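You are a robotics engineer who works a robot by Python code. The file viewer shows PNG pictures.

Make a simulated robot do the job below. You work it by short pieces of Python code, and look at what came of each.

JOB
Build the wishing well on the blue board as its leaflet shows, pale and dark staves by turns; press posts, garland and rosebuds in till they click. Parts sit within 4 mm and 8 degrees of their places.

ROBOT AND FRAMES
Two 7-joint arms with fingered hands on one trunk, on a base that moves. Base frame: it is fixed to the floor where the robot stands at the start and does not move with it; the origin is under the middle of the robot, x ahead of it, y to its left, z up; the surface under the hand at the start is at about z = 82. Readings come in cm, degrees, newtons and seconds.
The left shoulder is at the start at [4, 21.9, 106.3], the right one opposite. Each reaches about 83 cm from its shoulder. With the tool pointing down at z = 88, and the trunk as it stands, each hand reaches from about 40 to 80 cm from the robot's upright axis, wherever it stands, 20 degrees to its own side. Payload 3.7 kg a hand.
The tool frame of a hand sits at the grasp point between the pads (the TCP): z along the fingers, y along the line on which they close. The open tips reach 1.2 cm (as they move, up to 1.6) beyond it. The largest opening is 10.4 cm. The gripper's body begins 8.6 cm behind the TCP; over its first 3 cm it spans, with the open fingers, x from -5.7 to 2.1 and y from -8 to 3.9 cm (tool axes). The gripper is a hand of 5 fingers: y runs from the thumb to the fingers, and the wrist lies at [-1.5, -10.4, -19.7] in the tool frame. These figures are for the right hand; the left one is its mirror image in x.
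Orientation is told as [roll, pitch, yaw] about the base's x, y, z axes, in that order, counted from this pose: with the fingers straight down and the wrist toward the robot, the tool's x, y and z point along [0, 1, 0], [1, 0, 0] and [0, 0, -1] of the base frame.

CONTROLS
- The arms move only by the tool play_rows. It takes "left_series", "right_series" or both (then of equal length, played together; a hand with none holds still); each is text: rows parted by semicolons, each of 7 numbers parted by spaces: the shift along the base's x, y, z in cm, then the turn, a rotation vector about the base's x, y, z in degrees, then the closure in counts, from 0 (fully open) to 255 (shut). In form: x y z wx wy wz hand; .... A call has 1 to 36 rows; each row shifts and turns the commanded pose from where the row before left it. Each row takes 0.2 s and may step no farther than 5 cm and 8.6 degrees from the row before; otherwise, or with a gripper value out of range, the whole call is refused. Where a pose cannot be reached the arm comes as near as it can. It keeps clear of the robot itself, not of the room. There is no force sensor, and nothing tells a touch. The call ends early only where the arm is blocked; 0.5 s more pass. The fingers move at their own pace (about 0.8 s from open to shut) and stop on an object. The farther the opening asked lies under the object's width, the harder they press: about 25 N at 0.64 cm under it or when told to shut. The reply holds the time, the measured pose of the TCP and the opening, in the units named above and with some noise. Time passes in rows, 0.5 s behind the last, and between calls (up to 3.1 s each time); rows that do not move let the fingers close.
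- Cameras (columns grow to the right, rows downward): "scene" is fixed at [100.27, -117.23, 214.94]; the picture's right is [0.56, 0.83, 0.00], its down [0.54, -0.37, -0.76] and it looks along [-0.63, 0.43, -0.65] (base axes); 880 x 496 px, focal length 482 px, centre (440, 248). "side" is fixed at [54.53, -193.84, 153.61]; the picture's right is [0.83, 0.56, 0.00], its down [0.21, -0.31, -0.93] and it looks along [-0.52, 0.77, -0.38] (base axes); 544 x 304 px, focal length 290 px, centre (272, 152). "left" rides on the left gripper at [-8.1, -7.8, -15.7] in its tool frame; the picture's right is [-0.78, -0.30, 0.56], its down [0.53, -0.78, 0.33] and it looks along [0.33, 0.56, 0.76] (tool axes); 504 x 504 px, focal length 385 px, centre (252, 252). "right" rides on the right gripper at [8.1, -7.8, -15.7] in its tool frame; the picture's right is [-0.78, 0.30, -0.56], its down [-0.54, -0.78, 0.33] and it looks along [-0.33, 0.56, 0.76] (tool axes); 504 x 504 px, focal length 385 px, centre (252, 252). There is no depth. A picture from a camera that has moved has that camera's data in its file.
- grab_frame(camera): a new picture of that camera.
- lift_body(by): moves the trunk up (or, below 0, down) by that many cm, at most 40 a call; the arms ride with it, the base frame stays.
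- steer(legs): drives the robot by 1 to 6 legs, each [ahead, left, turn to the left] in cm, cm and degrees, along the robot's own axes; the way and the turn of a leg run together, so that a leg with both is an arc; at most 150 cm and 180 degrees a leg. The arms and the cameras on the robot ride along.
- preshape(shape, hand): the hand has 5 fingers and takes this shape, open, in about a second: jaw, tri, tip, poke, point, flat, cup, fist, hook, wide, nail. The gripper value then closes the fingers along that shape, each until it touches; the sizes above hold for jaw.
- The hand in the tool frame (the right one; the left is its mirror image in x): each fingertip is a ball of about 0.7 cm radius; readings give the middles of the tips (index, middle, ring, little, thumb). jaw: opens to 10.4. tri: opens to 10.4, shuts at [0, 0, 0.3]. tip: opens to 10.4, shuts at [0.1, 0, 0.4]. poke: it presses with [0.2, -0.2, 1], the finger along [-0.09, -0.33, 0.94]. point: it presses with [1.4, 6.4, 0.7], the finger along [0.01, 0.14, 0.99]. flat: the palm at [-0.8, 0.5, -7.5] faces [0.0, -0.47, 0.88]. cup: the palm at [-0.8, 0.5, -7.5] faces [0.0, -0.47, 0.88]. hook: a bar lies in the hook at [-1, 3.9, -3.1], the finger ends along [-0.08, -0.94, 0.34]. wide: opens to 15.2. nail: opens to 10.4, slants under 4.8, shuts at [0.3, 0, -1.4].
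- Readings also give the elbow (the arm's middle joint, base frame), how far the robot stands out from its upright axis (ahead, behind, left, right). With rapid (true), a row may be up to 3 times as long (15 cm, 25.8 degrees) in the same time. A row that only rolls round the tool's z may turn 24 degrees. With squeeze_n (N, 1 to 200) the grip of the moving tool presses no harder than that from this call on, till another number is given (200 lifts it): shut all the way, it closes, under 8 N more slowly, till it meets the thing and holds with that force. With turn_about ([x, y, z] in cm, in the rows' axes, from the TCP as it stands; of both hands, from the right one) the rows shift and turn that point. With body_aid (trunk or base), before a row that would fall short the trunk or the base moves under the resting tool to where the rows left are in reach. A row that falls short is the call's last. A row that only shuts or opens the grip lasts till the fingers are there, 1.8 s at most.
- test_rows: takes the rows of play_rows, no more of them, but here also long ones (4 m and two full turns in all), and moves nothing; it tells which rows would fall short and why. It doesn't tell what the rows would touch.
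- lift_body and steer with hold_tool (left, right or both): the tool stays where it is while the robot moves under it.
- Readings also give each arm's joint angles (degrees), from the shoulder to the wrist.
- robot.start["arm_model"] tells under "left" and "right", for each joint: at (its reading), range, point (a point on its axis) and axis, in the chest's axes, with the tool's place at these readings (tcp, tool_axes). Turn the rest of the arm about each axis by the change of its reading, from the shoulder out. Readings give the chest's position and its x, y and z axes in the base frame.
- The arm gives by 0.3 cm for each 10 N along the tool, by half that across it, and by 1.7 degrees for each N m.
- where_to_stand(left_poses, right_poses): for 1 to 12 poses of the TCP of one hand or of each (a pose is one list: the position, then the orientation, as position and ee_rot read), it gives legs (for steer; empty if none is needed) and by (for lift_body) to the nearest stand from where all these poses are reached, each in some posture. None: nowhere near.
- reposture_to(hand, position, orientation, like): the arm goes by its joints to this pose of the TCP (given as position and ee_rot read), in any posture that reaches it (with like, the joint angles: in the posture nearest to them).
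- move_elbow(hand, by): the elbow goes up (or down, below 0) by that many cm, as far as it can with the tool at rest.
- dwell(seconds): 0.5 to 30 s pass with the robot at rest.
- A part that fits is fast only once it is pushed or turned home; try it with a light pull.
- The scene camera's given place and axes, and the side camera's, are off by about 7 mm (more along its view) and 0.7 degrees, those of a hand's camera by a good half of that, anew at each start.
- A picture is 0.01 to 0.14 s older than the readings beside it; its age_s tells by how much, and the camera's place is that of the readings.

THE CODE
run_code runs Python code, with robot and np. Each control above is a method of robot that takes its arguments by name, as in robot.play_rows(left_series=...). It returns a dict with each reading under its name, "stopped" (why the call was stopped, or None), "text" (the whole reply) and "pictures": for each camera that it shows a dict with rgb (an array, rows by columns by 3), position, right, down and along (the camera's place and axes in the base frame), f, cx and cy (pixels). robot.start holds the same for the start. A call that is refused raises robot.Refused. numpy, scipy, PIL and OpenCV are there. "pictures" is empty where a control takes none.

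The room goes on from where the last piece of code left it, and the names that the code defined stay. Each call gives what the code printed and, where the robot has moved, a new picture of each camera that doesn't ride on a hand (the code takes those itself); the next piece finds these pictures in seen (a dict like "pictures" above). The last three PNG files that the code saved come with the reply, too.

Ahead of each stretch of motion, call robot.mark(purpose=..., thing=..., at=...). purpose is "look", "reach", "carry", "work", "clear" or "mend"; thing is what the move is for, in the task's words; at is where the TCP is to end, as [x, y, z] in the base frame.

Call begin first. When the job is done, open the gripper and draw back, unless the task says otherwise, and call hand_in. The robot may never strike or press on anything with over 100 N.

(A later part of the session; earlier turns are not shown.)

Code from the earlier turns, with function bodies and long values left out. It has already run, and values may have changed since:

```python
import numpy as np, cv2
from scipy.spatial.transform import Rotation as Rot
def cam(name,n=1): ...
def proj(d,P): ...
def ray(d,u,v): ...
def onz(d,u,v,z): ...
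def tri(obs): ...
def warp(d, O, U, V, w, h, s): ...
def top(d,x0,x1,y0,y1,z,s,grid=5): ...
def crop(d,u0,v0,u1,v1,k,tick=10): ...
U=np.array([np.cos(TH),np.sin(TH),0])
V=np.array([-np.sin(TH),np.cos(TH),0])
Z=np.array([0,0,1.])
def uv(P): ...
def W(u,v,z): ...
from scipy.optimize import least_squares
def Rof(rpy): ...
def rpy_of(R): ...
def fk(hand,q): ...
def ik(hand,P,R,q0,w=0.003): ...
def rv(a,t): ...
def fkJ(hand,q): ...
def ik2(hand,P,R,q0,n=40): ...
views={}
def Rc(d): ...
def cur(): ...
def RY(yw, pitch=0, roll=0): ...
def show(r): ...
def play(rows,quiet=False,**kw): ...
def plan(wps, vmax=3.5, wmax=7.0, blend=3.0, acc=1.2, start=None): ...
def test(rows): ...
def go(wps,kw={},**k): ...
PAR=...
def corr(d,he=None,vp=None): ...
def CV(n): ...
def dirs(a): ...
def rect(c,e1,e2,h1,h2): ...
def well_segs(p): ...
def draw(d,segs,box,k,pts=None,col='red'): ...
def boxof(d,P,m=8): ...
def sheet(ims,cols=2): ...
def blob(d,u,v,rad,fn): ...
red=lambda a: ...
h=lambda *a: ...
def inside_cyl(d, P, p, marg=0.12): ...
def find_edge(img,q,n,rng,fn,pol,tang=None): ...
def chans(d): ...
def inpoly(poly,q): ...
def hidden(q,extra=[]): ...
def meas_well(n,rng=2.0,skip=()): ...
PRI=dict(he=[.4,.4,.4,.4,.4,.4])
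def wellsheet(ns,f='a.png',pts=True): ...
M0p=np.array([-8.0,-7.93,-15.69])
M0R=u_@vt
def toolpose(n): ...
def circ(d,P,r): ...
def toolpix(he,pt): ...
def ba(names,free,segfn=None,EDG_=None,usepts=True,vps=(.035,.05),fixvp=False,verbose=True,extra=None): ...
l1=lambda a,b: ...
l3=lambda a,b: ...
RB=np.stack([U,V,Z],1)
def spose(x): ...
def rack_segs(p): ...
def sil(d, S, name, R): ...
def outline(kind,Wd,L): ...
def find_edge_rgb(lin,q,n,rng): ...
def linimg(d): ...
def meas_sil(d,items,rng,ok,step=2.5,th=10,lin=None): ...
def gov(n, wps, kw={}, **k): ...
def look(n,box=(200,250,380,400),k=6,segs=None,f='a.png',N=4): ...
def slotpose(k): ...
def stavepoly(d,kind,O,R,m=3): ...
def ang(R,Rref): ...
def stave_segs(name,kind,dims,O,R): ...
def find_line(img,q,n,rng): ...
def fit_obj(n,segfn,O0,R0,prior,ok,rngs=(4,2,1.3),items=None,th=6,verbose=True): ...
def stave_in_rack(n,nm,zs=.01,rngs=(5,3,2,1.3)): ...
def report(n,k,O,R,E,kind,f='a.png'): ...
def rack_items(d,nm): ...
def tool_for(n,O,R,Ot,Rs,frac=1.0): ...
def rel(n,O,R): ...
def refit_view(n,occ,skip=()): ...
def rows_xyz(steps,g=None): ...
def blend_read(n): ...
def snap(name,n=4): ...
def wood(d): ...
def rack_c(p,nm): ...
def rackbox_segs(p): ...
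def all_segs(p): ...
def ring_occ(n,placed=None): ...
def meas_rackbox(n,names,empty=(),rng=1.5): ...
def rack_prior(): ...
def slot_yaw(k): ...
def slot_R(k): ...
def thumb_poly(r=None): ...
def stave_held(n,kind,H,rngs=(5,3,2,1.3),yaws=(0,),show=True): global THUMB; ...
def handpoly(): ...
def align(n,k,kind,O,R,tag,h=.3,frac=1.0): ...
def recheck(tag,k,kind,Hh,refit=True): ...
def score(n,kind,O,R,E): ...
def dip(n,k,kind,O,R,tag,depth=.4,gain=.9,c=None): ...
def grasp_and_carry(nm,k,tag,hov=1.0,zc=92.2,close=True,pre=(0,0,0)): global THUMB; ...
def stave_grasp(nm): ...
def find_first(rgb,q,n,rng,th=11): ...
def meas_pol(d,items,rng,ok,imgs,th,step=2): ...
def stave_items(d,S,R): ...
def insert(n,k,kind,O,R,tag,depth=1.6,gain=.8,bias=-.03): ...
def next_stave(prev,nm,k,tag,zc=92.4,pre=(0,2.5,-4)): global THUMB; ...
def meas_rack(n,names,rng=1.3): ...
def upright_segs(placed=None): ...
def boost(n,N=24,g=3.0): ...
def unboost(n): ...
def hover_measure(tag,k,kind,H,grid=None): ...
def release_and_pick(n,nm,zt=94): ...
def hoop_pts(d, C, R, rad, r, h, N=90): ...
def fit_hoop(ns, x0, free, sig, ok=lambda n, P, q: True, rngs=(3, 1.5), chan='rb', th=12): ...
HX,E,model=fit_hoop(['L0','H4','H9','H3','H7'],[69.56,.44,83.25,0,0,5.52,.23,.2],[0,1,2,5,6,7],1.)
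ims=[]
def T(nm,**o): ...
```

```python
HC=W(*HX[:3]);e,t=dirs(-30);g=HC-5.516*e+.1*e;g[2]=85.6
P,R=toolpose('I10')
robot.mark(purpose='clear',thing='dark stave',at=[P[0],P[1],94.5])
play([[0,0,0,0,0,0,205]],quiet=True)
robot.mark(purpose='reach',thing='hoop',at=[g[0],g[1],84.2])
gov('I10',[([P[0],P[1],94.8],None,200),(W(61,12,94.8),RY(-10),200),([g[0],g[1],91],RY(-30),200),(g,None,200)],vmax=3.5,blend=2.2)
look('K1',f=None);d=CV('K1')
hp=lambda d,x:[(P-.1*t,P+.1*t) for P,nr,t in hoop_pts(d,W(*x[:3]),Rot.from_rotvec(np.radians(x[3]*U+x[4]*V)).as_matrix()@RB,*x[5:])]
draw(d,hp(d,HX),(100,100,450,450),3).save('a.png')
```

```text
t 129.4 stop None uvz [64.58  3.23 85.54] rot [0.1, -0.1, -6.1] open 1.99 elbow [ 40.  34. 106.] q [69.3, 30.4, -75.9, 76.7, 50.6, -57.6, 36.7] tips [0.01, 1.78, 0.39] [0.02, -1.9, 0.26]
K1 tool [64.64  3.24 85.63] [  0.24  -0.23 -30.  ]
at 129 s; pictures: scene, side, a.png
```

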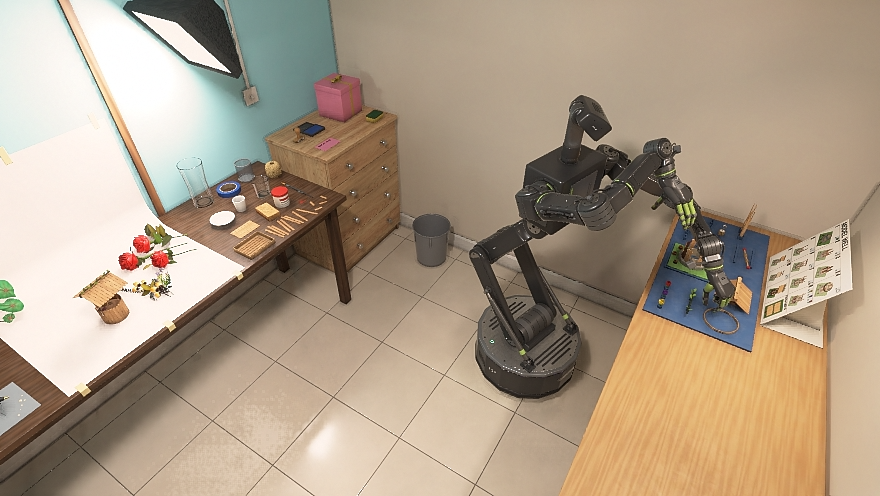

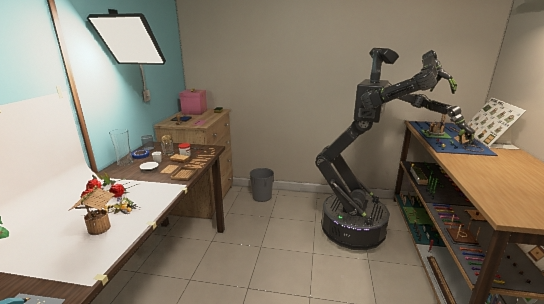

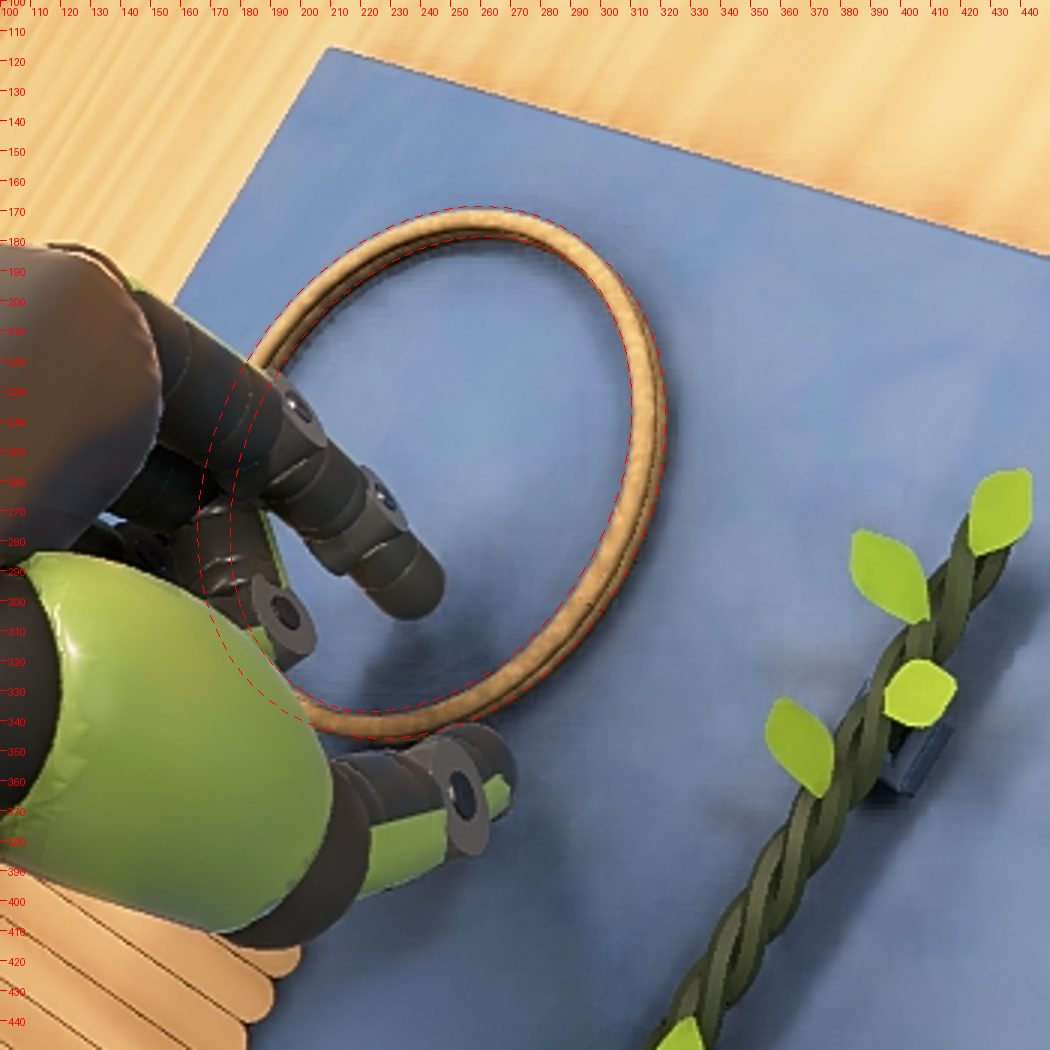

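```python
HP2=[(0,225),(95,172),(145,178),(215,232),(255,285),(280,350),(275,385),(200,425),(0,504)]
okh=lambda n,P,q:n in('L0',) or not inpoly(HP2,q)
HX,E,model=fit_hoop(['L0','H4','H9','H3','H7','K1'],HX,[0,1,2,5,6,7],1.,ok=okh)
HX1,E,model=fit_hoop(['K1'],HX,[0,1,2],1.,ok=okh)
```

```text
[69.329  0.631 83.45   0.     0.     5.508  0.22   0.207] 813 0.21 [0.01  0.008 0.01  0.003 0.006 0.009]
[69.283  0.644 83.462  0.     0.     5.508  0.22   0.207] 99 0.16 [0.024 0.011 0.032]
at 129 s; pictures: none, as the robot has not moved
```

```python
HC=W(*HX1[:3]);e,t=dirs(-30);g=HC-5.51*e+.08*e+.05*t;g[2]=84.05
gov('K1',[(g,RY(-30),200)],vmax=.7)
play([[0,0,0,0,0,0,250]],squeeze_n=6)
look('K2',f=None);d=CV('K2');HX2,E,model=fit_hoop(['K2'],HX1,[0,1,2,3,4],np.array([1,1,1,5,5]),ok=okh)
draw(d,hp(d,HX2),(130,130,380,380),4).save('a.png')
```

```text
t 130.5 stop None uvz [64.62  3.41 84.32] rot [0.2, -0.4, -6.2] open 2.0 elbow [ 40.  34. 106.] q [67.7, 30.4, -76.1, 76.1, 49.4, -56.0, 36.9] tips [0.01, 1.78, 0.39] [0.02, -1.9, 0.26]
t 131.3 stop None uvz [64.65  3.38 84.31] rot [-0.2, 0.1, -6.0] open 0.46 elbow [ 40.  34. 106.] q [67.8, 30.2, -75.9, 75.7, 50.0, -56.1, 36.5] tips [-0.12, 0.92, 0.39] [-0.09, -0.91, 0.32]
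K2 tool [64.68  3.3  84.24] [-2.300e-01 -1.000e-02 -3.009e+01]
[69.462  0.495 83.349 -0.099 -0.183  5.508  0.22   0.207] 97 0.09 [0.081 0.025 0.102 0.299 0.293]
at 131 s; pictures: scene, side, a.png
```

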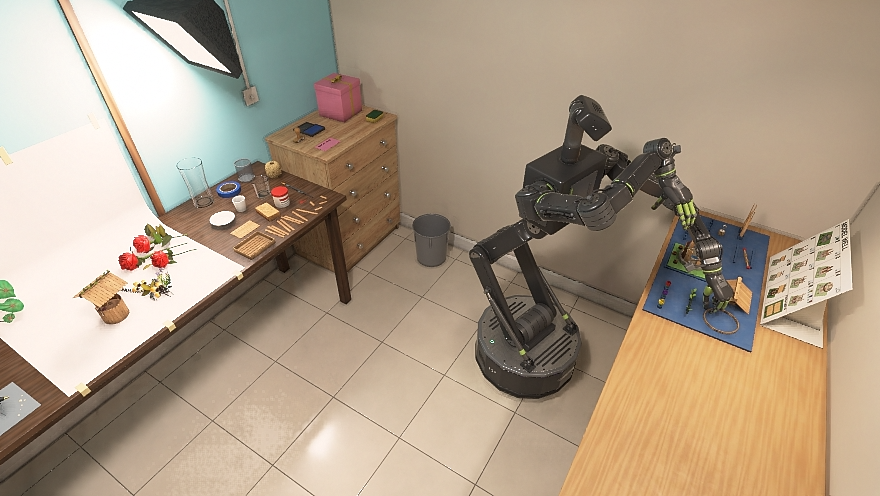

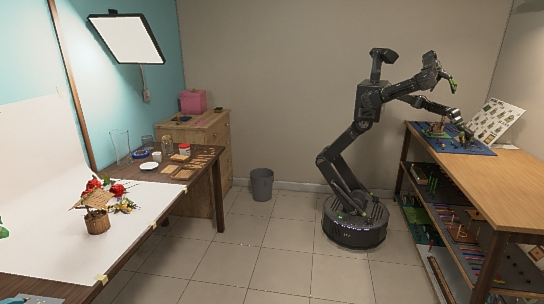

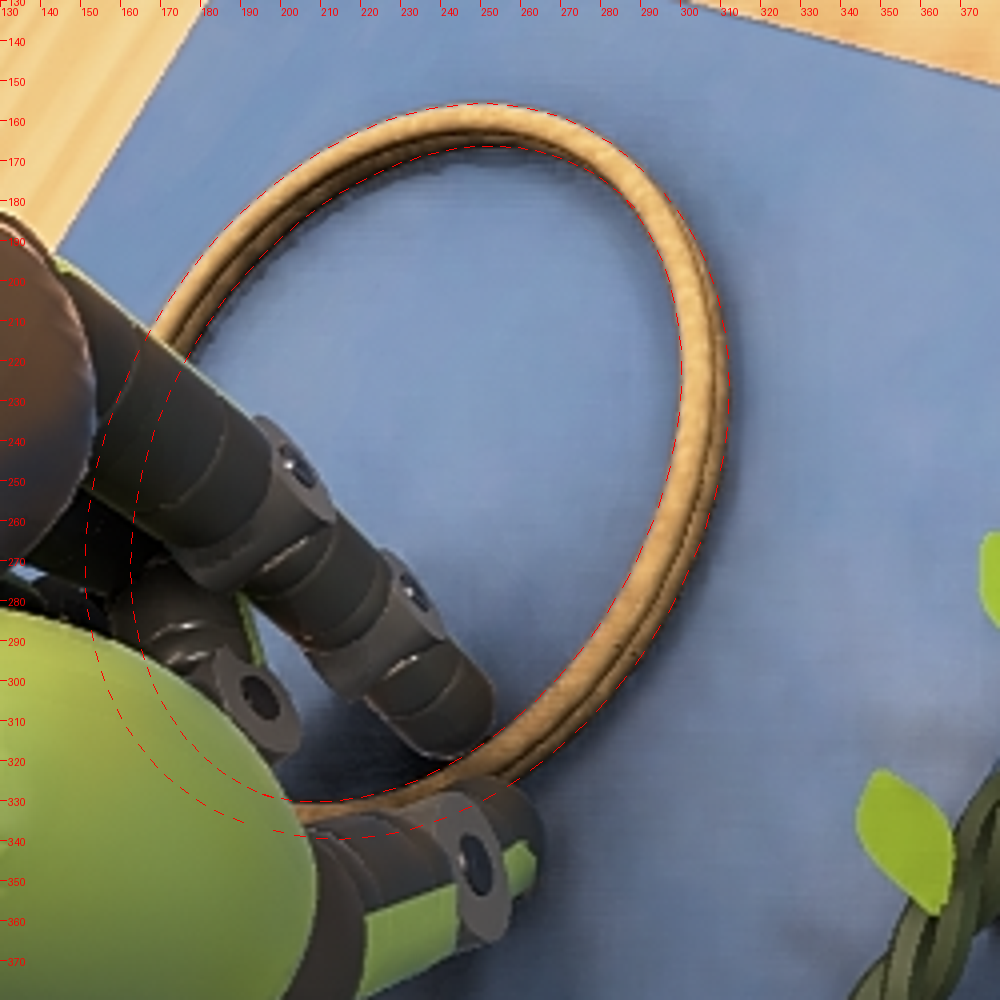

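```python
robot.mark(purpose='carry',thing='hoop',at=W(54.73,33.6,88.8).tolist())
play(rows_xyz([.2*Z,.05*Z,0*Z,.3*Z,.7*Z,.8*Z,.5*Z],252))
look('K3',f=None);d=CV('K3');x0=HX2.copy();x0[2]+=toolpose('K3')[0][2]-toolpose('K2')[0][2]
draw(d,hp(d,x0),(130,130,380,380),4).save('a.png')
```

```text
t 133.1 stop None uvz [64.55  3.46 86.53] rot [-0.2, 0.2, -6.1] open 0.53 elbow [ 40.  35. 107.] q [71.0, 31.2, -76.7, 77.8, 52.5, -58.6, 36.9] tips [-0.14, 0.78, 0.37] [-0.04, -0.8, 0.23]
K3 tool [64.62  3.42 86.61] [ -0.11   0.18 -30.07]
at 133 s; pictures: scene, side, a.png
```

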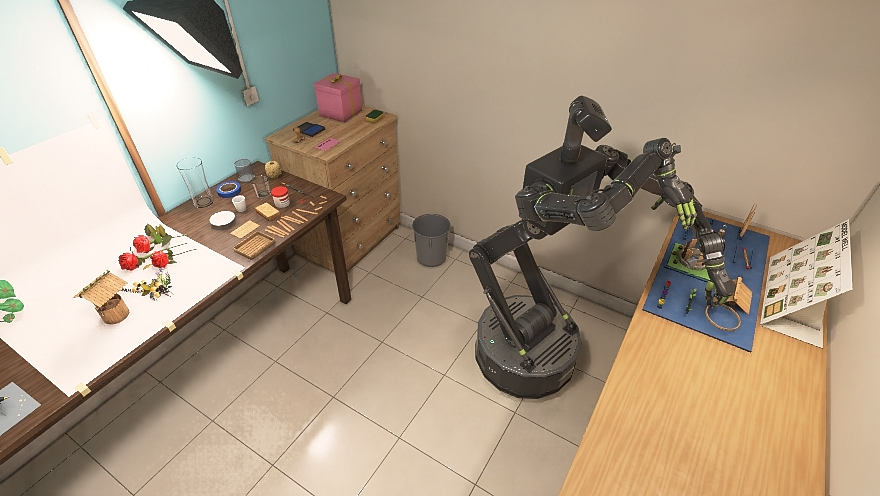

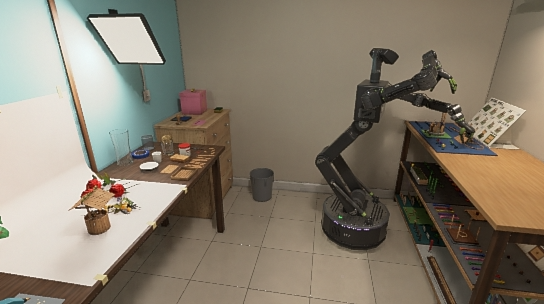

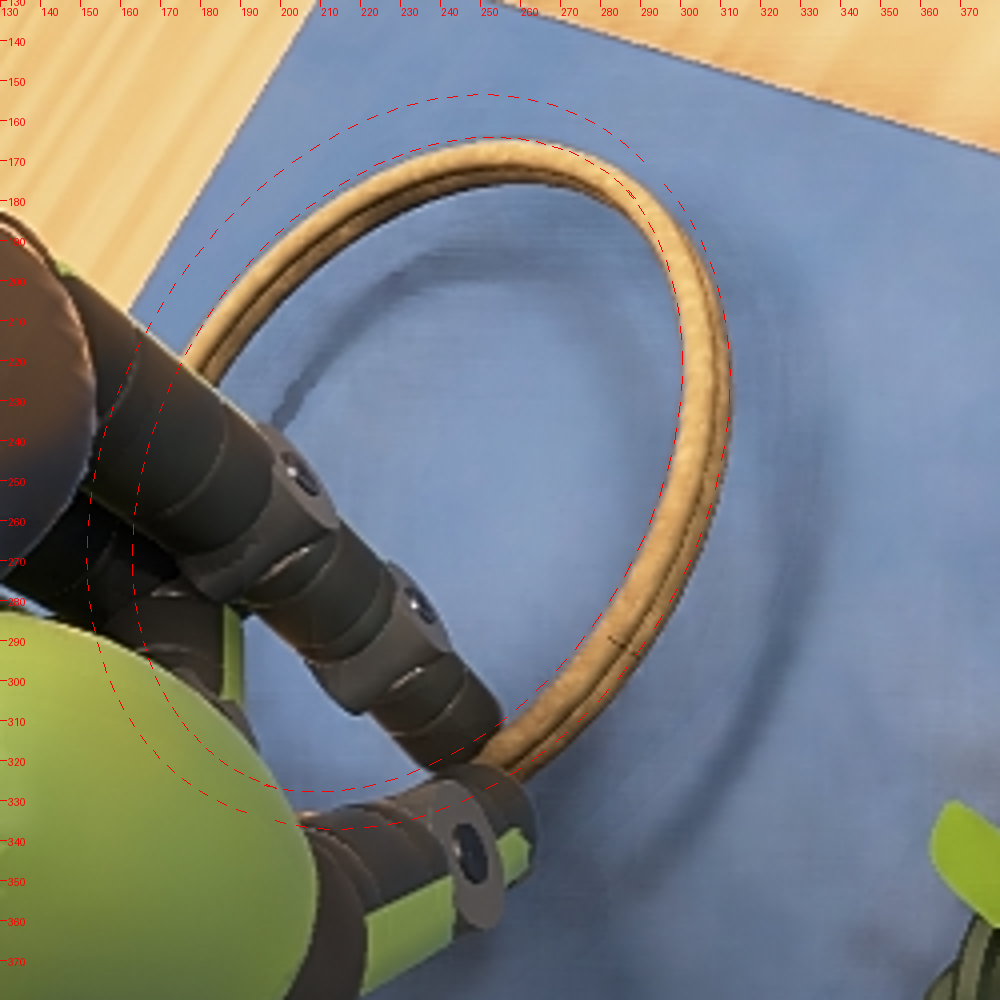

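```python
HP3=[(0,225),(95,172),(145,178),(215,232),(260,300),(270,345),(255,372),(200,400),(0,504)]
def hoop_held(n,Hh,inits,chan='rb',ok=None,th=12):
    Pt,Rt=toolpose(n);C0=Pt+Rt@Hh[0];N0=Rt@Hh[1];pin=Pt+Rt@Hh[2];best=None
    for rv_ in inits:
        dR=Rot.from_rotvec(np.radians(Rt@np.array(rv_,float))).as_matrix();C=pin+dR@(C0-pin);N=dR@N0
        tl=np.degrees(np.cross(Z,N));x0=np.r_[uv(C),tl@U,tl@V,5.508,.22,.207]
        x,E,model=fit_hoop([n],x0,[0,1,2,3,4],np.array([1,1,1,10,10]),ok=ok or (lambda n,P,q:not inpoly(HP3,q)),rngs=(6,3,1.5),chan=chan,th=th)
        if best is None or len(E)>len(best[1]): best=(x,E)
    x=best[0];N=Rot.from_rotvec(np.radians(x[3]*U+x[4]*V)).as_matrix()@Z;C=W(*x[:3])
    w=pin-C;print('pinch: radial',np.linalg.norm(w-N*(w@N)).round(2),'above',(w@N).round(2))
    return x,best[1],(Rt.T@(C-Pt),Rt.T@N,Hh[2])
Pt,Rt=toolpose('K2');HH=(Rt.T@(W(*HX2[:3])-Pt),Rt.T@Z,np.array([-.1,0,.7]))
x3,E,HH3=hoop_held('K3',HH,[(0,0,0),(5,0,0),(-5,0,0),(5,-8,0),(5,8,0),(-5,8,0),(-5,-8,0)]);print(HH,HH3)
draw(d,hp(d,x3),(130,130,380,380),4,[e[2] for e in E]).save('a.png')
```

```text
[69.306  0.753 85.668  2.549  1.563  5.508  0.22   0.207] 72 0.23 [0.104 0.029 0.139 0.426 0.35 ]
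[69.313  0.807 85.36   3.255  4.598  5.508  0.22   0.207] 97 0.03 [0.082 0.024 0.106 0.264 0.259]
[68.956  0.914 86.17   6.128  2.397  5.508  0.22   0.207] 68 0.18 [0.115 0.033 0.155 0.501 0.376]
[69.306  0.81  85.369  3.262  4.623  5.508  0.22   0.207] 97 0.03 [0.082 0.024 0.106 0.264 0.26 ]
[69.304  0.81  85.372  3.276  4.624  5.508  0.22   0.207] 97 0.04 [0.082 0.024 0.106 0.264 0.259]
[68.911  0.902 86.369  6.179  1.066  5.508  0.22   0.207] 62 0.17 [0.141 0.04  0.216 0.804 0.373]
[69.302  0.81  85.372  3.237  4.639  5.508  0.22   0.207] 97 0.07 [0.082 0.024 0.107 0.265 0.26 ]
pinch: radial 5.41 above 0.02
(array([-0.02841257,  5.54873616,  0.88782941]), array([-3.99776446e-03,  2.57170549e-04, -9.99991976e-01]), array([-0.1,  0. ,  0.7])) (array([0.09019304, 5.37711983, 1.22831278]), array([-0.01088128,  0.09469639, -0.99544673]), array([-0.1,  0. ,  0.7]))
at 133 s; pictures: a.png
```

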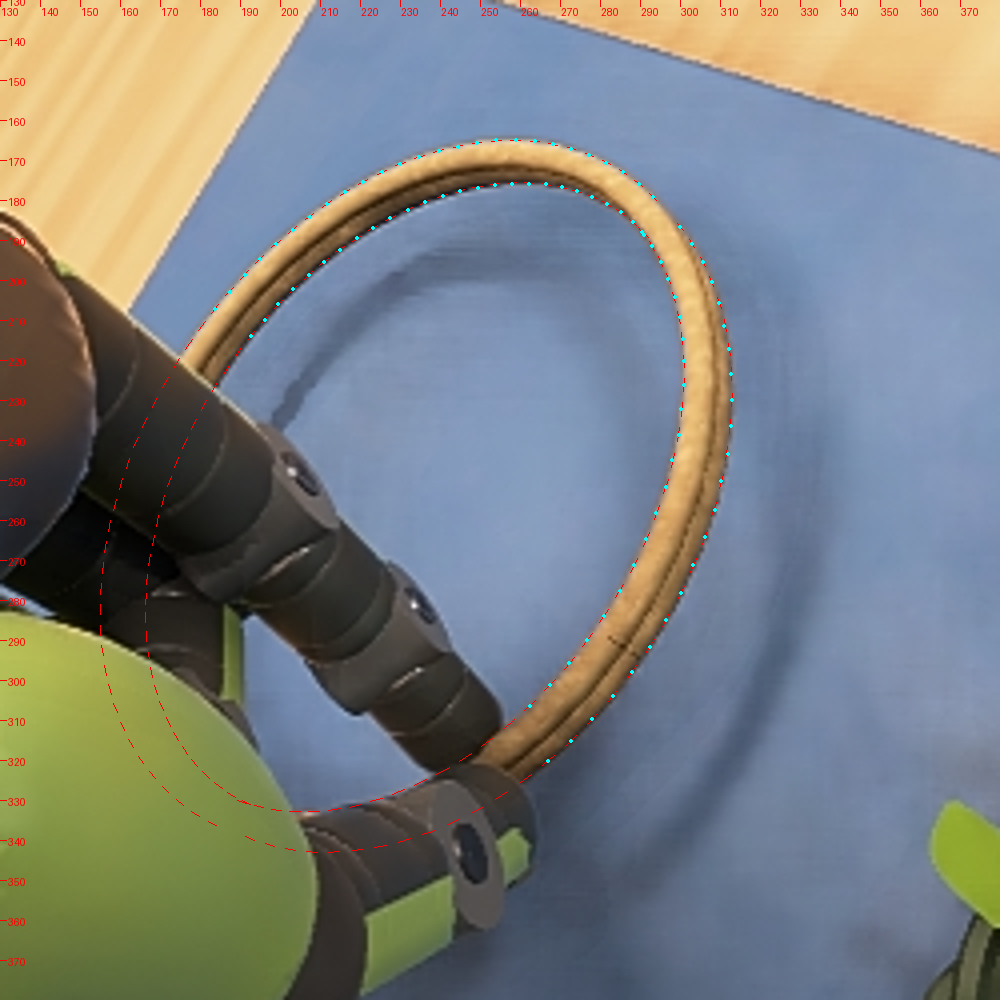

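```python
WC=W(PAR['ring'][0],PAR['ring'][1],0)
def hoop_tool(Hh,z,yaw=-90):
    R=RY(yaw+PAR['ring'][2]);N=R@Hh[1];ax=np.cross(N,Z);R=Rot.from_rotvec(ax/np.linalg.norm(ax)*np.arcsin(np.linalg.norm(ax))).as_matrix()@R
    return WC+z*Z-R@Hh[0],R
Pt,Rt=hoop_tool(HH3,93.0);P,R=toolpose('K3');print(uv(Pt))
gov('K3',[([P[0],P[1],95.5],None,None),([Pt[0],Pt[1],95.5],Rt,None),(Pt,None,None)],vmax=3,wmax=6,blend=3,acc=.9)
look('K4',f=None);d=CV('K4');Pt,Rt=toolpose('K4');N=Rt@HH3[1];tl=np.degrees(np.cross(Z,N));x0=np.r_[uv(Pt+Rt@HH3[0]),tl@U,tl@V,5.508,.22,.207]
draw(d,hp(d,x0)+upright_segs(),(130,130,430,400),4).save('a.png')
```

```text
[54.6321307  33.53852134 93.71450755]
t 136.9 stop None uvz [54.64 33.71 93.64] rot [-0.7, -5.5, -65.6] open 0.53 elbow [ 28.  54. 112.] q [61.0, 74.1, -59.1, 80.5, 122.4, -77.8, -72.9] tips [-0.14, 0.78, 0.37] [-0.04, -0.8, 0.23]
K4 tool [54.54 33.63 93.64] [ -0.73  -5.53 -89.39]
at 137 s; pictures: scene, side, a.png
```

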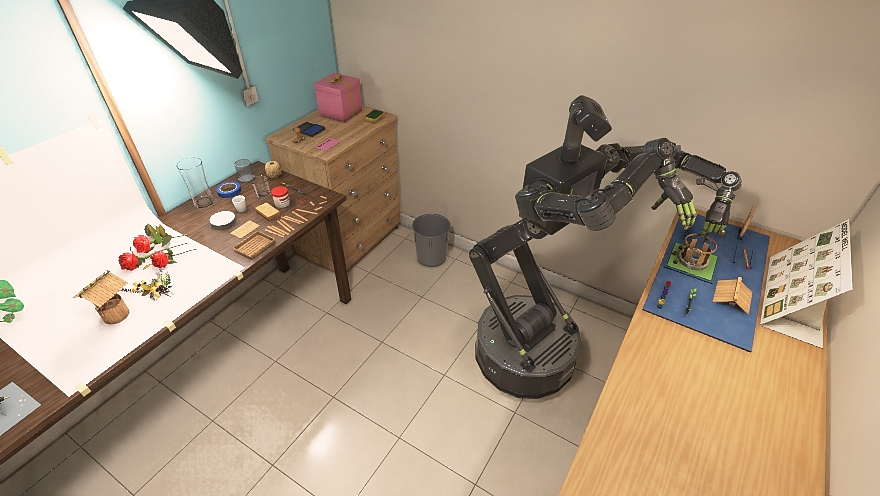

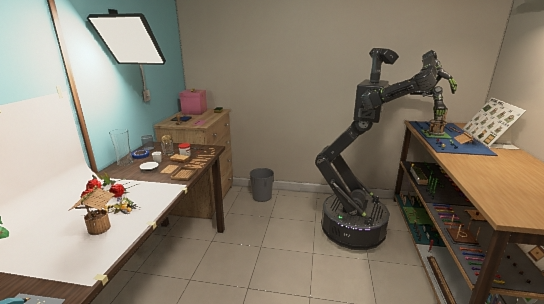

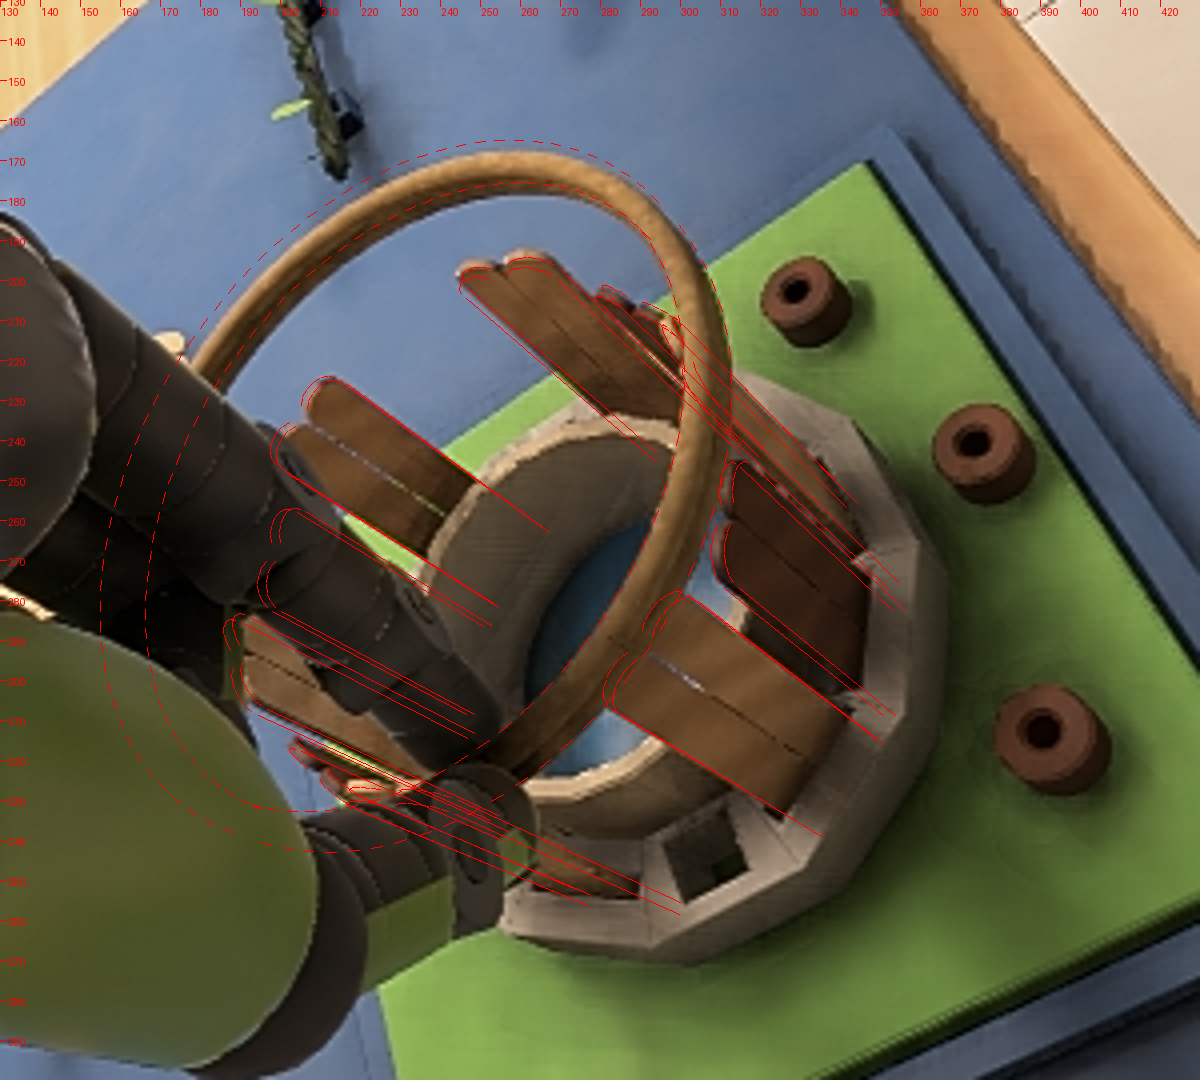

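```python
hoopocc=[[(175,215),(230,165),(275,160),(310,190),(318,235),(305,285),(265,330),(245,315),(285,270),(297,225),(290,190),(260,182),(215,200),(190,232)]]
refit_view('K4',ring_occ('K4')+hoopocc+[handpoly()])
x4,E,HH4=hoop_held('K4',HH3,[(0,0,0),(-2,0,0),(2,0,0)],chan=wood,ok=lambda n,P,q:not inpoly(HP3,q) and (q[1]<205 or q[0]<240 or (q[1]>250 and q[1]<280) or (q[0]<283 and q[1]>290)),th=8)
print(x4[:2]-PAR['ring'][:2],x4)
d=CV('K4');draw(d,hp(d,x4),(130,130,380,380),4,[e[2] for e in E]).save('a.png')
```

```text
vp [-0.009  0.002 -0.005  0.005 -0.017 -0.026] 155
[54.678 28.4   93.012  1.837  0.35   5.508  0.22   0.207] 71 0.17 [0.028 0.12  0.126 0.36  0.279]
[54.546 29.059 94.055  2.602 -4.659  5.508  0.22   0.207] 47 0.21 [0.036 0.153 0.171 0.501 0.463]
[54.677 28.405 93.016  1.846  0.344  5.508  0.22   0.207] 71 0.19 [0.028 0.12  0.127 0.361 0.281]
pinch: radial 5.16 above -0.24
[-0.05547025  0.33048549] [54.67792028 28.40004622 93.01195023  1.8370735   0.35036784  5.508
  0.22        0.207     ]
at 137 s; pictures: a.png
```

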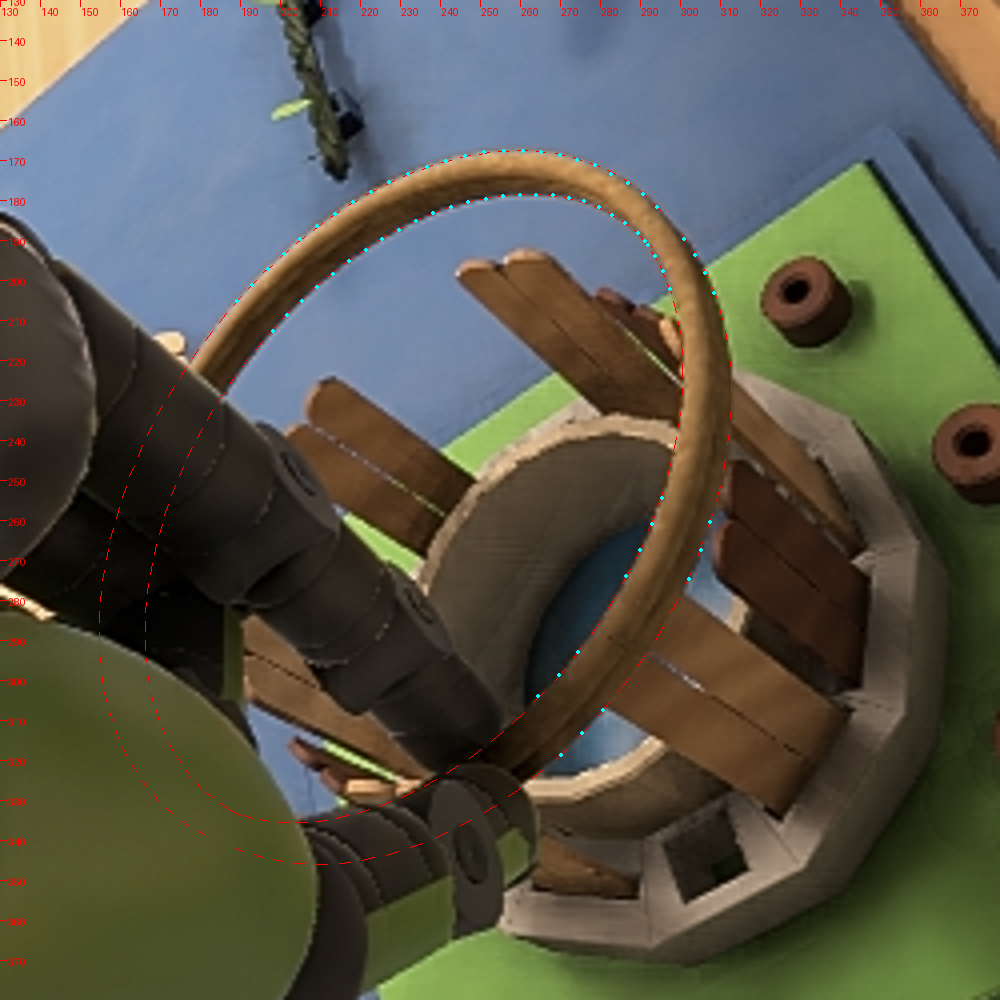

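```python
P,R=toolpose('K4');R2=Rot.from_rotvec(np.radians(-1.6*U)).as_matrix()@R
P2=P+W(0.0,-.15,0)
gov('K4',[(P2-.6*Z,R2,None),([P2[0],P2[1],88.75],None,None)],vmax=.9,blend=.3,acc=.5)
look('K5',f=None);d=CV('K5');Pt,Rt=toolpose('K5');N=Rt@HH4[1];tl=np.degrees(np.cross(Z,N));x0=np.r_[uv(Pt+Rt@HH4[0]),tl@U,tl@V,5.508,.22,.207]
draw(d,hp(d,x0),(130,130,400,400),4).save('a.png')
```

```text
t 138.9 stop None uvz [54.68 33.41 88.7 ] rot [-0.9, -7.2, -65.6] open 0.33 elbow [ 28.  54. 111.] q [54.7, 72.6, -59.6, 77.8, 124.6, -73.0, -79.3] tips [-0.14, 0.64, 0.43] [-0.22, -0.81, 0.17]
K5 tool [54.56 33.39 88.69] [ -0.92  -7.11 -89.45]
at 139 s; pictures: scene, side, a.png
```

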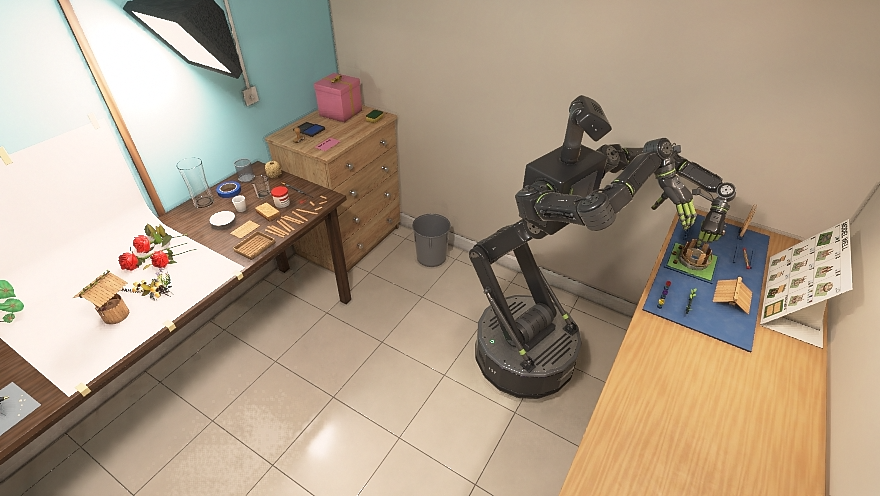

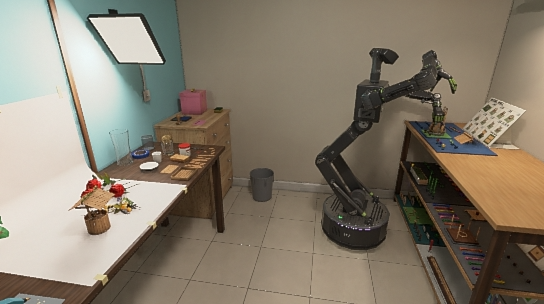

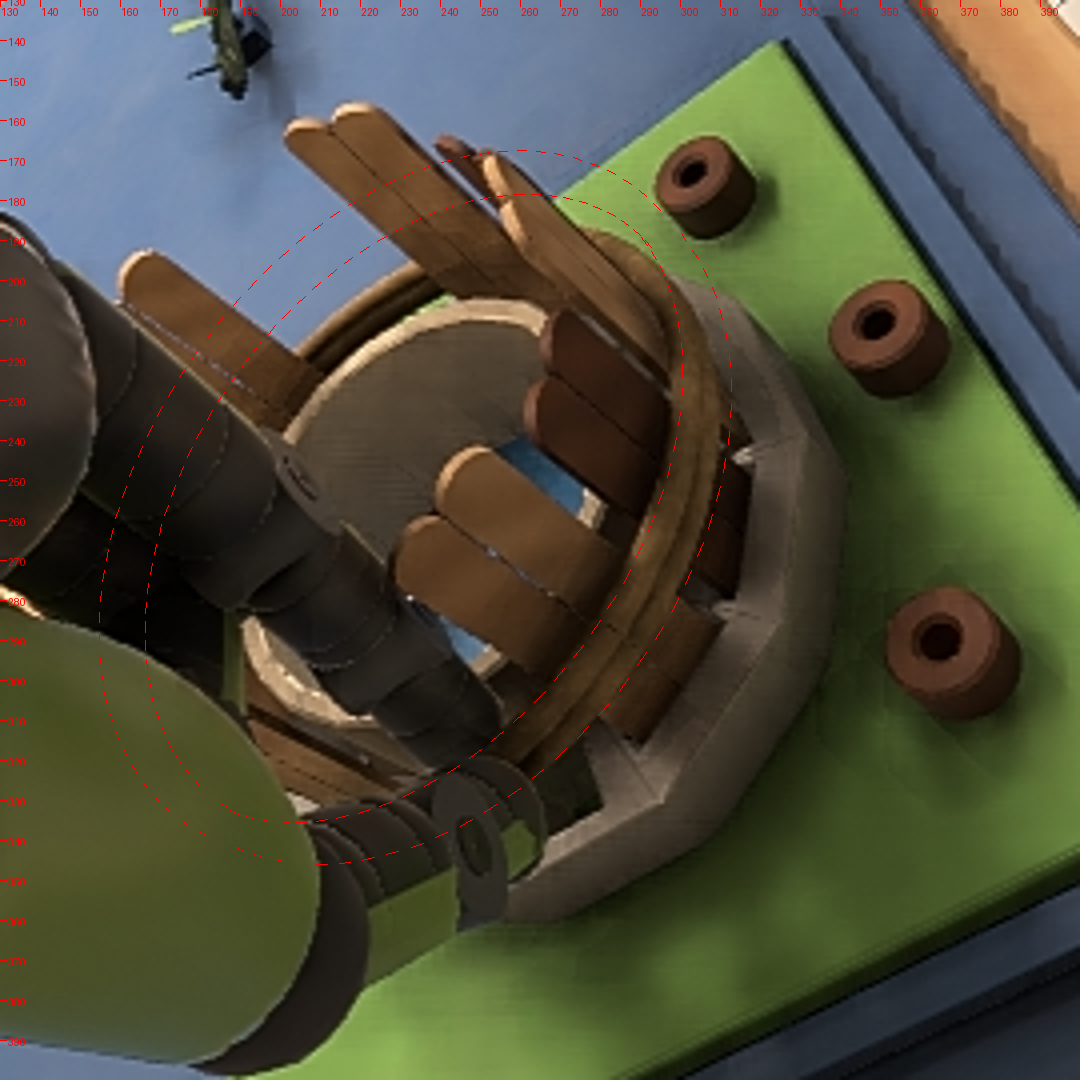

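```python
T('post1 front prong top',G4c=(80.8,13.2),L3=(52,164.5),H6=(137.5,33.5))
T('post2 front prong top',G4c=(32,70),L3=(17,198.5),H6=(118,30),G5c=(74.5,22))
T('post1 rack FR top',G4c=(226.5,132),G5c=(266,100.7),H6=(235.5,139))
T('post1 rack FR bot',G4c=(235.5,142.5),G5c=(276,112),H6=(245.7,147))
T('post2 rack FR bot',G4c=(195,176.5),G5c=(232,148),H6=(221.5,136))
sheet([crop(views[n],0,0,504,504,1.6,50) for n in ('G10c','G9c','H10','H8')]).save('a.png')
```

```text
post1 front prong top [68.55 55.08 97.93] [[-0.4, -0.6], [-0.4, 0.1], [0.5, 0.6]]
post2 front prong top [68.63 60.11 97.92] [[-0.7, -0.5], [-0.3, 0.7], [0.5, 0.1], [0.5, -0.5]]
post1 rack FR top [67.97 54.17 84.73] [[-1.3, 0.4], [0.7, -0.7], [0.3, 0.6]]
post1 rack FR bot [68.16 54.24 83.03] [[-0.1, -0.2], [-0.4, -0.1], [0.1, 0.4]]
post2 rack FR bot [68.08 59.17 83.09] [[-0.2, -0.6], [-0.6, 0.1], [0.2, 0.7]]
at 139 s; pictures: a.png
```

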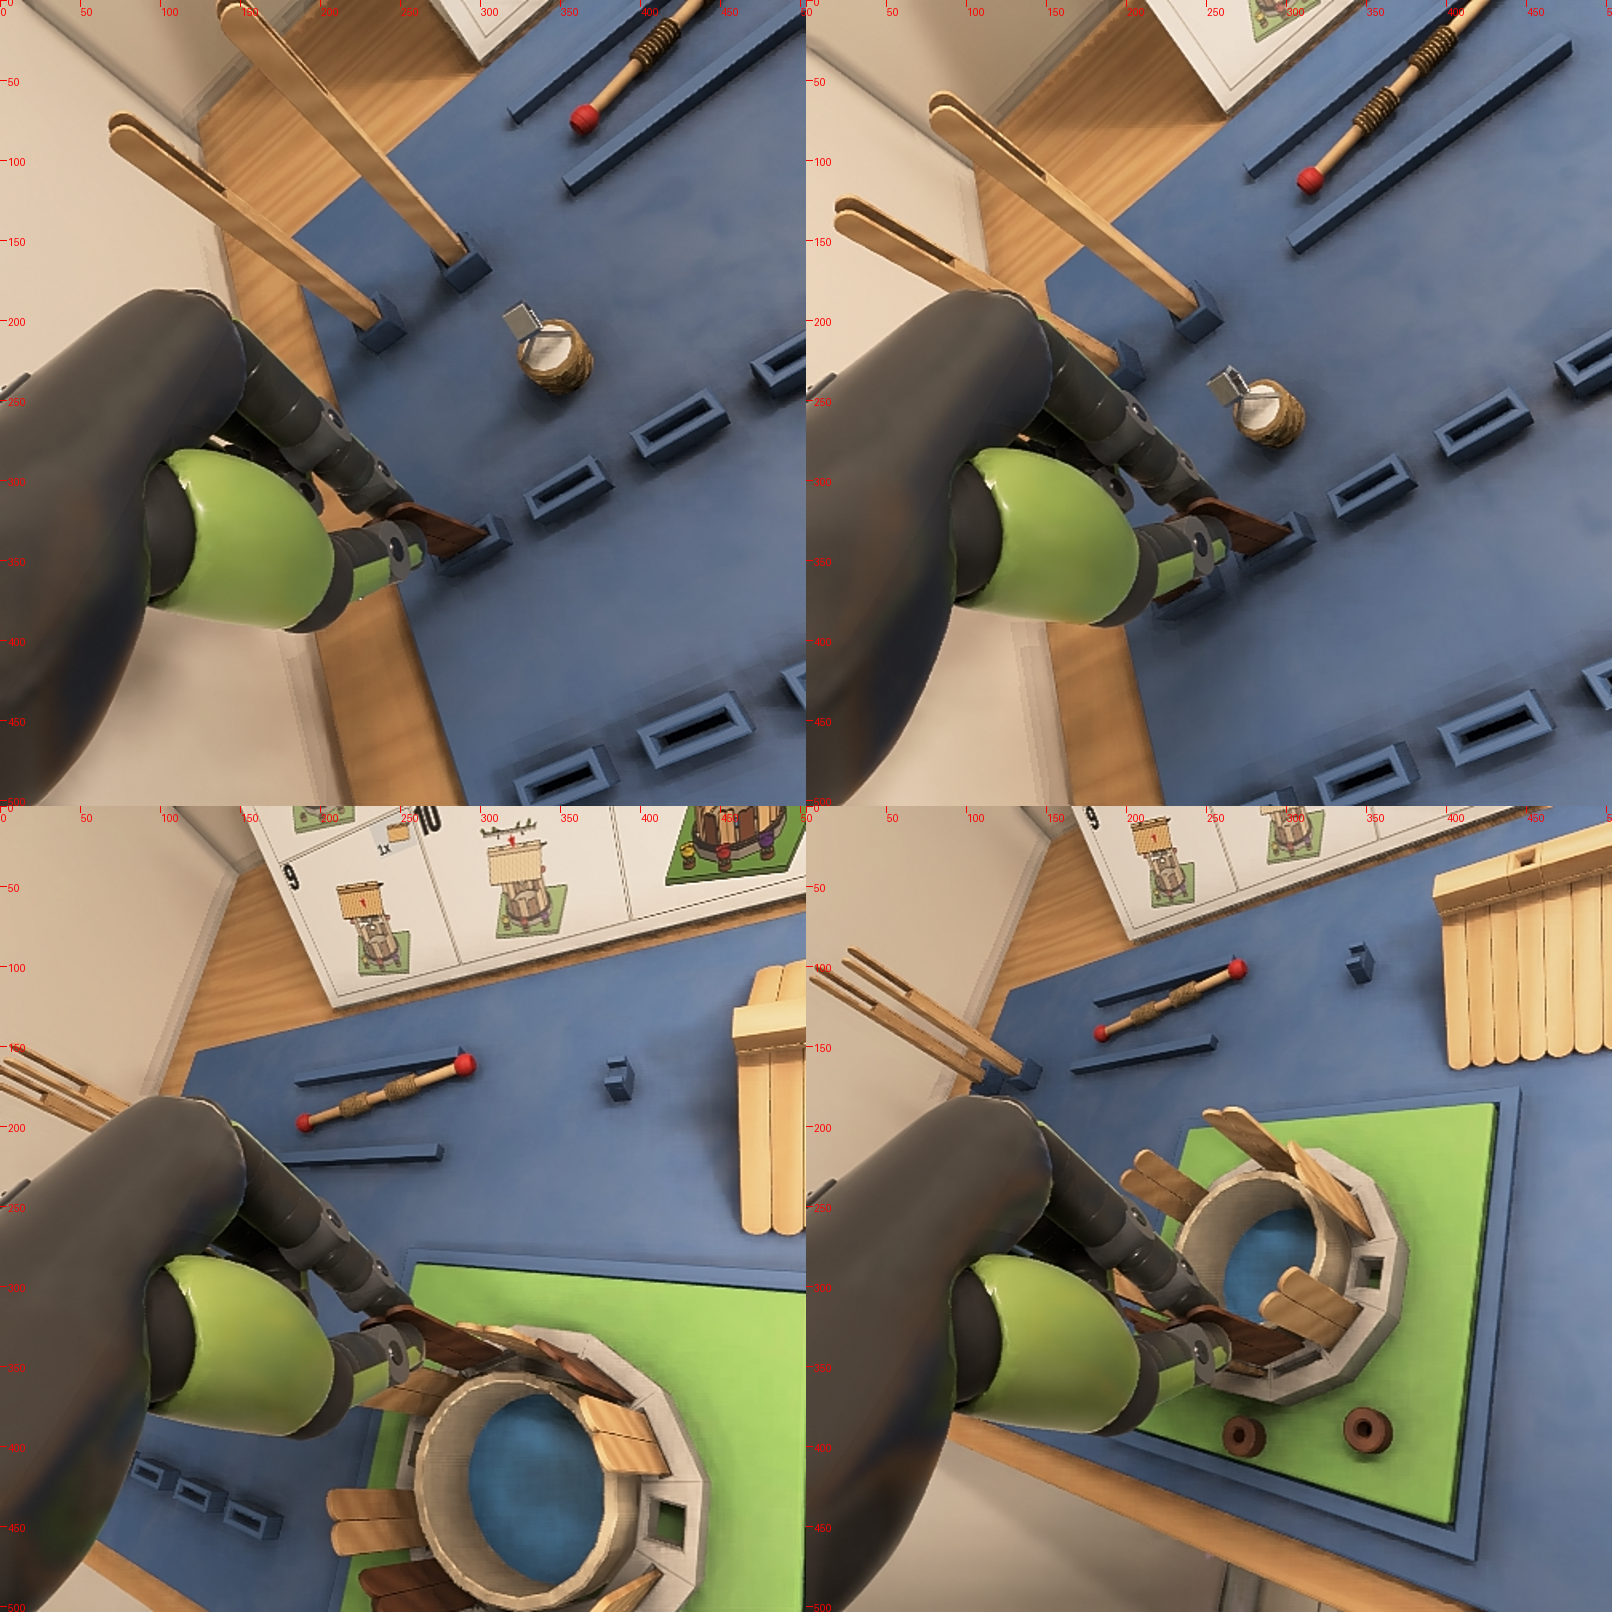

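```python
PAR['pd']=np.array([1.12,.97,15.0,3.9]);PAR['P1']=np.array([69.1,55.08,0,0,0.]);PAR['P2']=np.array([69.1,60.1,0,0,0.]);ZP=82.98
def post_segs(name,dm,O,R):
    Tt,Wd,L,Fd=dm;S={};f=lambda *a:O+R@np.array(a,float);r=Wd/2
    for a in (-1,1):
        for b in (-1,1): S[name,'v',a,b]=(f(a*Tt/2,b*r,0),f(a*Tt/2,b*r,L-r))
        for j,off in enumerate((Tt/2,Tt/2-.2)):
            for an in range(15,166,25): S[name,'arc',a,j,an]=tuple(f(a*off,r*np.cos(np.radians(an+e)),L-r+r*np.sin(np.radians(an+e))) for e in (-10,10))
        S[name,'bu',a]=(f(a*Tt/2,-r+.08,0),f(a*Tt/2,r-.08,0));S[name,'bv',a]=(f(-Tt/2+.08,a*r,0),f(Tt/2-.08,a*r,0))
        S[name,'fork',a]=(f(-Tt/2+.3,a*r,L-Fd),f(Tt/2-.3,a*r,L-Fd))
    return S
def ppose(x): return W(x[0],x[1],ZP),RB@Rot.from_rotvec(np.radians(x[2:5])).as_matrix()
def post_items(d,S,R,name='s',bottom=False):
    out=[]
    for key,(A,B) in S.items():
        if key[0]!=name: continue
        c=R.T@(d['position']-(A+B)/2);c/=np.linalg.norm(c);fa,fb=np.sign(c[0]),np.sign(c[1])
        if key[1]=='v':
            a,b=key[2:]
            if (a==fa)!=(b==fb): out.append((key,A,B,R@[a,b,0]*.7,('any',0,1)))
        elif key[1]=='arc':
            nl=np.array([0,np.cos(np.radians(key[4])),np.sin(np.radians(key[4]))]);up=c@nl>0
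            side=key[2]*(1 if key[3]==0 else -1)   # direction this face looks along the thickness
            if side==(-fa if up else fa) and (key[2]==-fa and key[4]<125 or key[2]==fa and key[4]>100 or abs(c[0])<.6): out.append((key,A,B,R@nl,('any',0,.8)))
        elif key[1]=='fork' and key[2]==fb and abs(c[1])>.2: out.append((key,A,B,R[:,2],('any',0,1)))
        elif bottom and key[1]=='bu' and key[2]==fa: out.append((key,A,B,-R[:,2],('first',0,1.3)))
        elif bottom and key[1]=='bv' and key[2]==fb: out.append((key,A,B,-R[:,2],('first',0,1.3)))
    return out
def meas_pol(d,items,rng,ok,imgs,th,step=2):
    out=[];rgb=d['rgb'].astype(float);lin=None
    for key,A,B,nrm,mode in items:
        qa,qb=proj(d,np.array([A,B]));L=np.linalg.norm(qb-qa);t=(qb-qa)/L;nn=np.array([-t[1],t[0]]);m=max(1,int(L/(step if L<80 else 2*step)))
        if nrm is not None and (proj(d,A+.1*nrm)-qa)@nn<0: nn=-nn
        for f in (np.arange(m)+.5)/m:
            P=A+(B-A)*f;q=proj(d,P)
            if not ok(P,q): continue
            if mode=='line': e=find_line(imgs['red'],q,nn,rng)
            elif mode[0]=='first': e=find_first(rgb,q,nn,max(rng,2))
            elif mode[0]=='any':
                if lin is None: l_=rgb.mean(2,keepdims=True);lin=l_*.35+(rgb-l_)*1.6
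                e=find_edge_rgb(lin,q,nn,rng)
            else: e=find_edge(imgs[mode[0]],q,nn,rng,None,mode[1])
            if e and (mode=='line' or e[1]>th): out.append((key,e[0][0],e[0][1],mode[2] if mode!='line' else 1))
    return out
def posts_segs(p): S=post_segs('P1',p['pd'],*ppose(p['P1']));S.update(post_segs('P2',p['pd'],*ppose(p['P2'])));return S
pv={'G4c':['P1','P2'],'G5c':['P1','P2'],'G9c':['P1','P2'],'G10c':['P1','P2'],'L3':['P1','P2'],'H6':['P1'],'I6':['P1'],'H8':['P1'],'L2':['P1']}
PE={};PRI['P1']=PRI['P2']=np.array([.3,.3,2,2,3])
for rng in (3,2,1.3):
    S=posts_segs(PAR)
    for n,l in pv.items():
        d=CV(n);PE[n]=[]
        for nm in l: PE[n]+=meas_pol(d,post_items(d,S,ppose(PAR[nm])[1],nm),rng,lambda P,q:P[2]>85.6 and q.min()>3 and q.max()<501 and not inpoly([(0,225),(95,172),(145,175),(215,232),(150,300),(0,400)],q),{},10)
    ba(list(pv),['pd','P1','P2'],posts_segs,PE,usepts=False,fixvp=True,verbose=rng<1.5)
ims=[];S=posts_segs(PAR)
for n in ('G10c','H6'):
    d=CV(n);its=[it[1:3] for nm in ('P1','P2') for it in post_items(d,S,ppose(PAR[nm])[1],nm)];b=boxof(d,its,8);ims.append(draw(d,its,b,850/max(b[2]-b[0],b[3]-b[1]),[e[1:3] for e in PE[n]]))
sheet(ims).save('a.png')
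```

```text
pd [ 0.86   0.999 14.909  3.909] +- [0.015 0.01  0.01  0.042]
P1 [ 6.9295e+01  5.5134e+01  5.6000e-02 -1.2060e+00 -4.8700e-01] +- [0.017 0.009 0.059 0.101 0.776]
P2 [68.839 59.984 -0.539  0.649 -0.349] +- [0.103 0.043 0.204 0.47  1.094]
G4c [ 0.04  -0.034  0.003 -0.001 -0.002  0.009] 151 0.23 {}
G5c [-0.032 -0.03   0.029 -0.003 -0.002  0.007] 124 0.2 {}
G9c [-0.017 -0.038  0.021 -0.    -0.    -0.004] 122 0.43 {}
G10c [-0.022 -0.047  0.027 -0.004 -0.001  0.003] 168 0.2 {}
L3 [-0.011 -0.028 -0.018  0.007  0.009 -0.019] 33 0.2 {}
H6 [ 0.016 -0.04   0.042  0.003  0.028  0.067] 55 0.48 {}
I6 [-0.037 -0.032  0.073  0.01   0.014  0.003] 60 0.44 {}
H8 [ 0.006  0.048  0.03   0.014 -0.033 -0.005] 55 0.3 {}
L2 [ 0.062 -0.021  0.006 -0.012 -0.015  0.008] 51 0.2 {}
at 139 s; pictures: a.png
```

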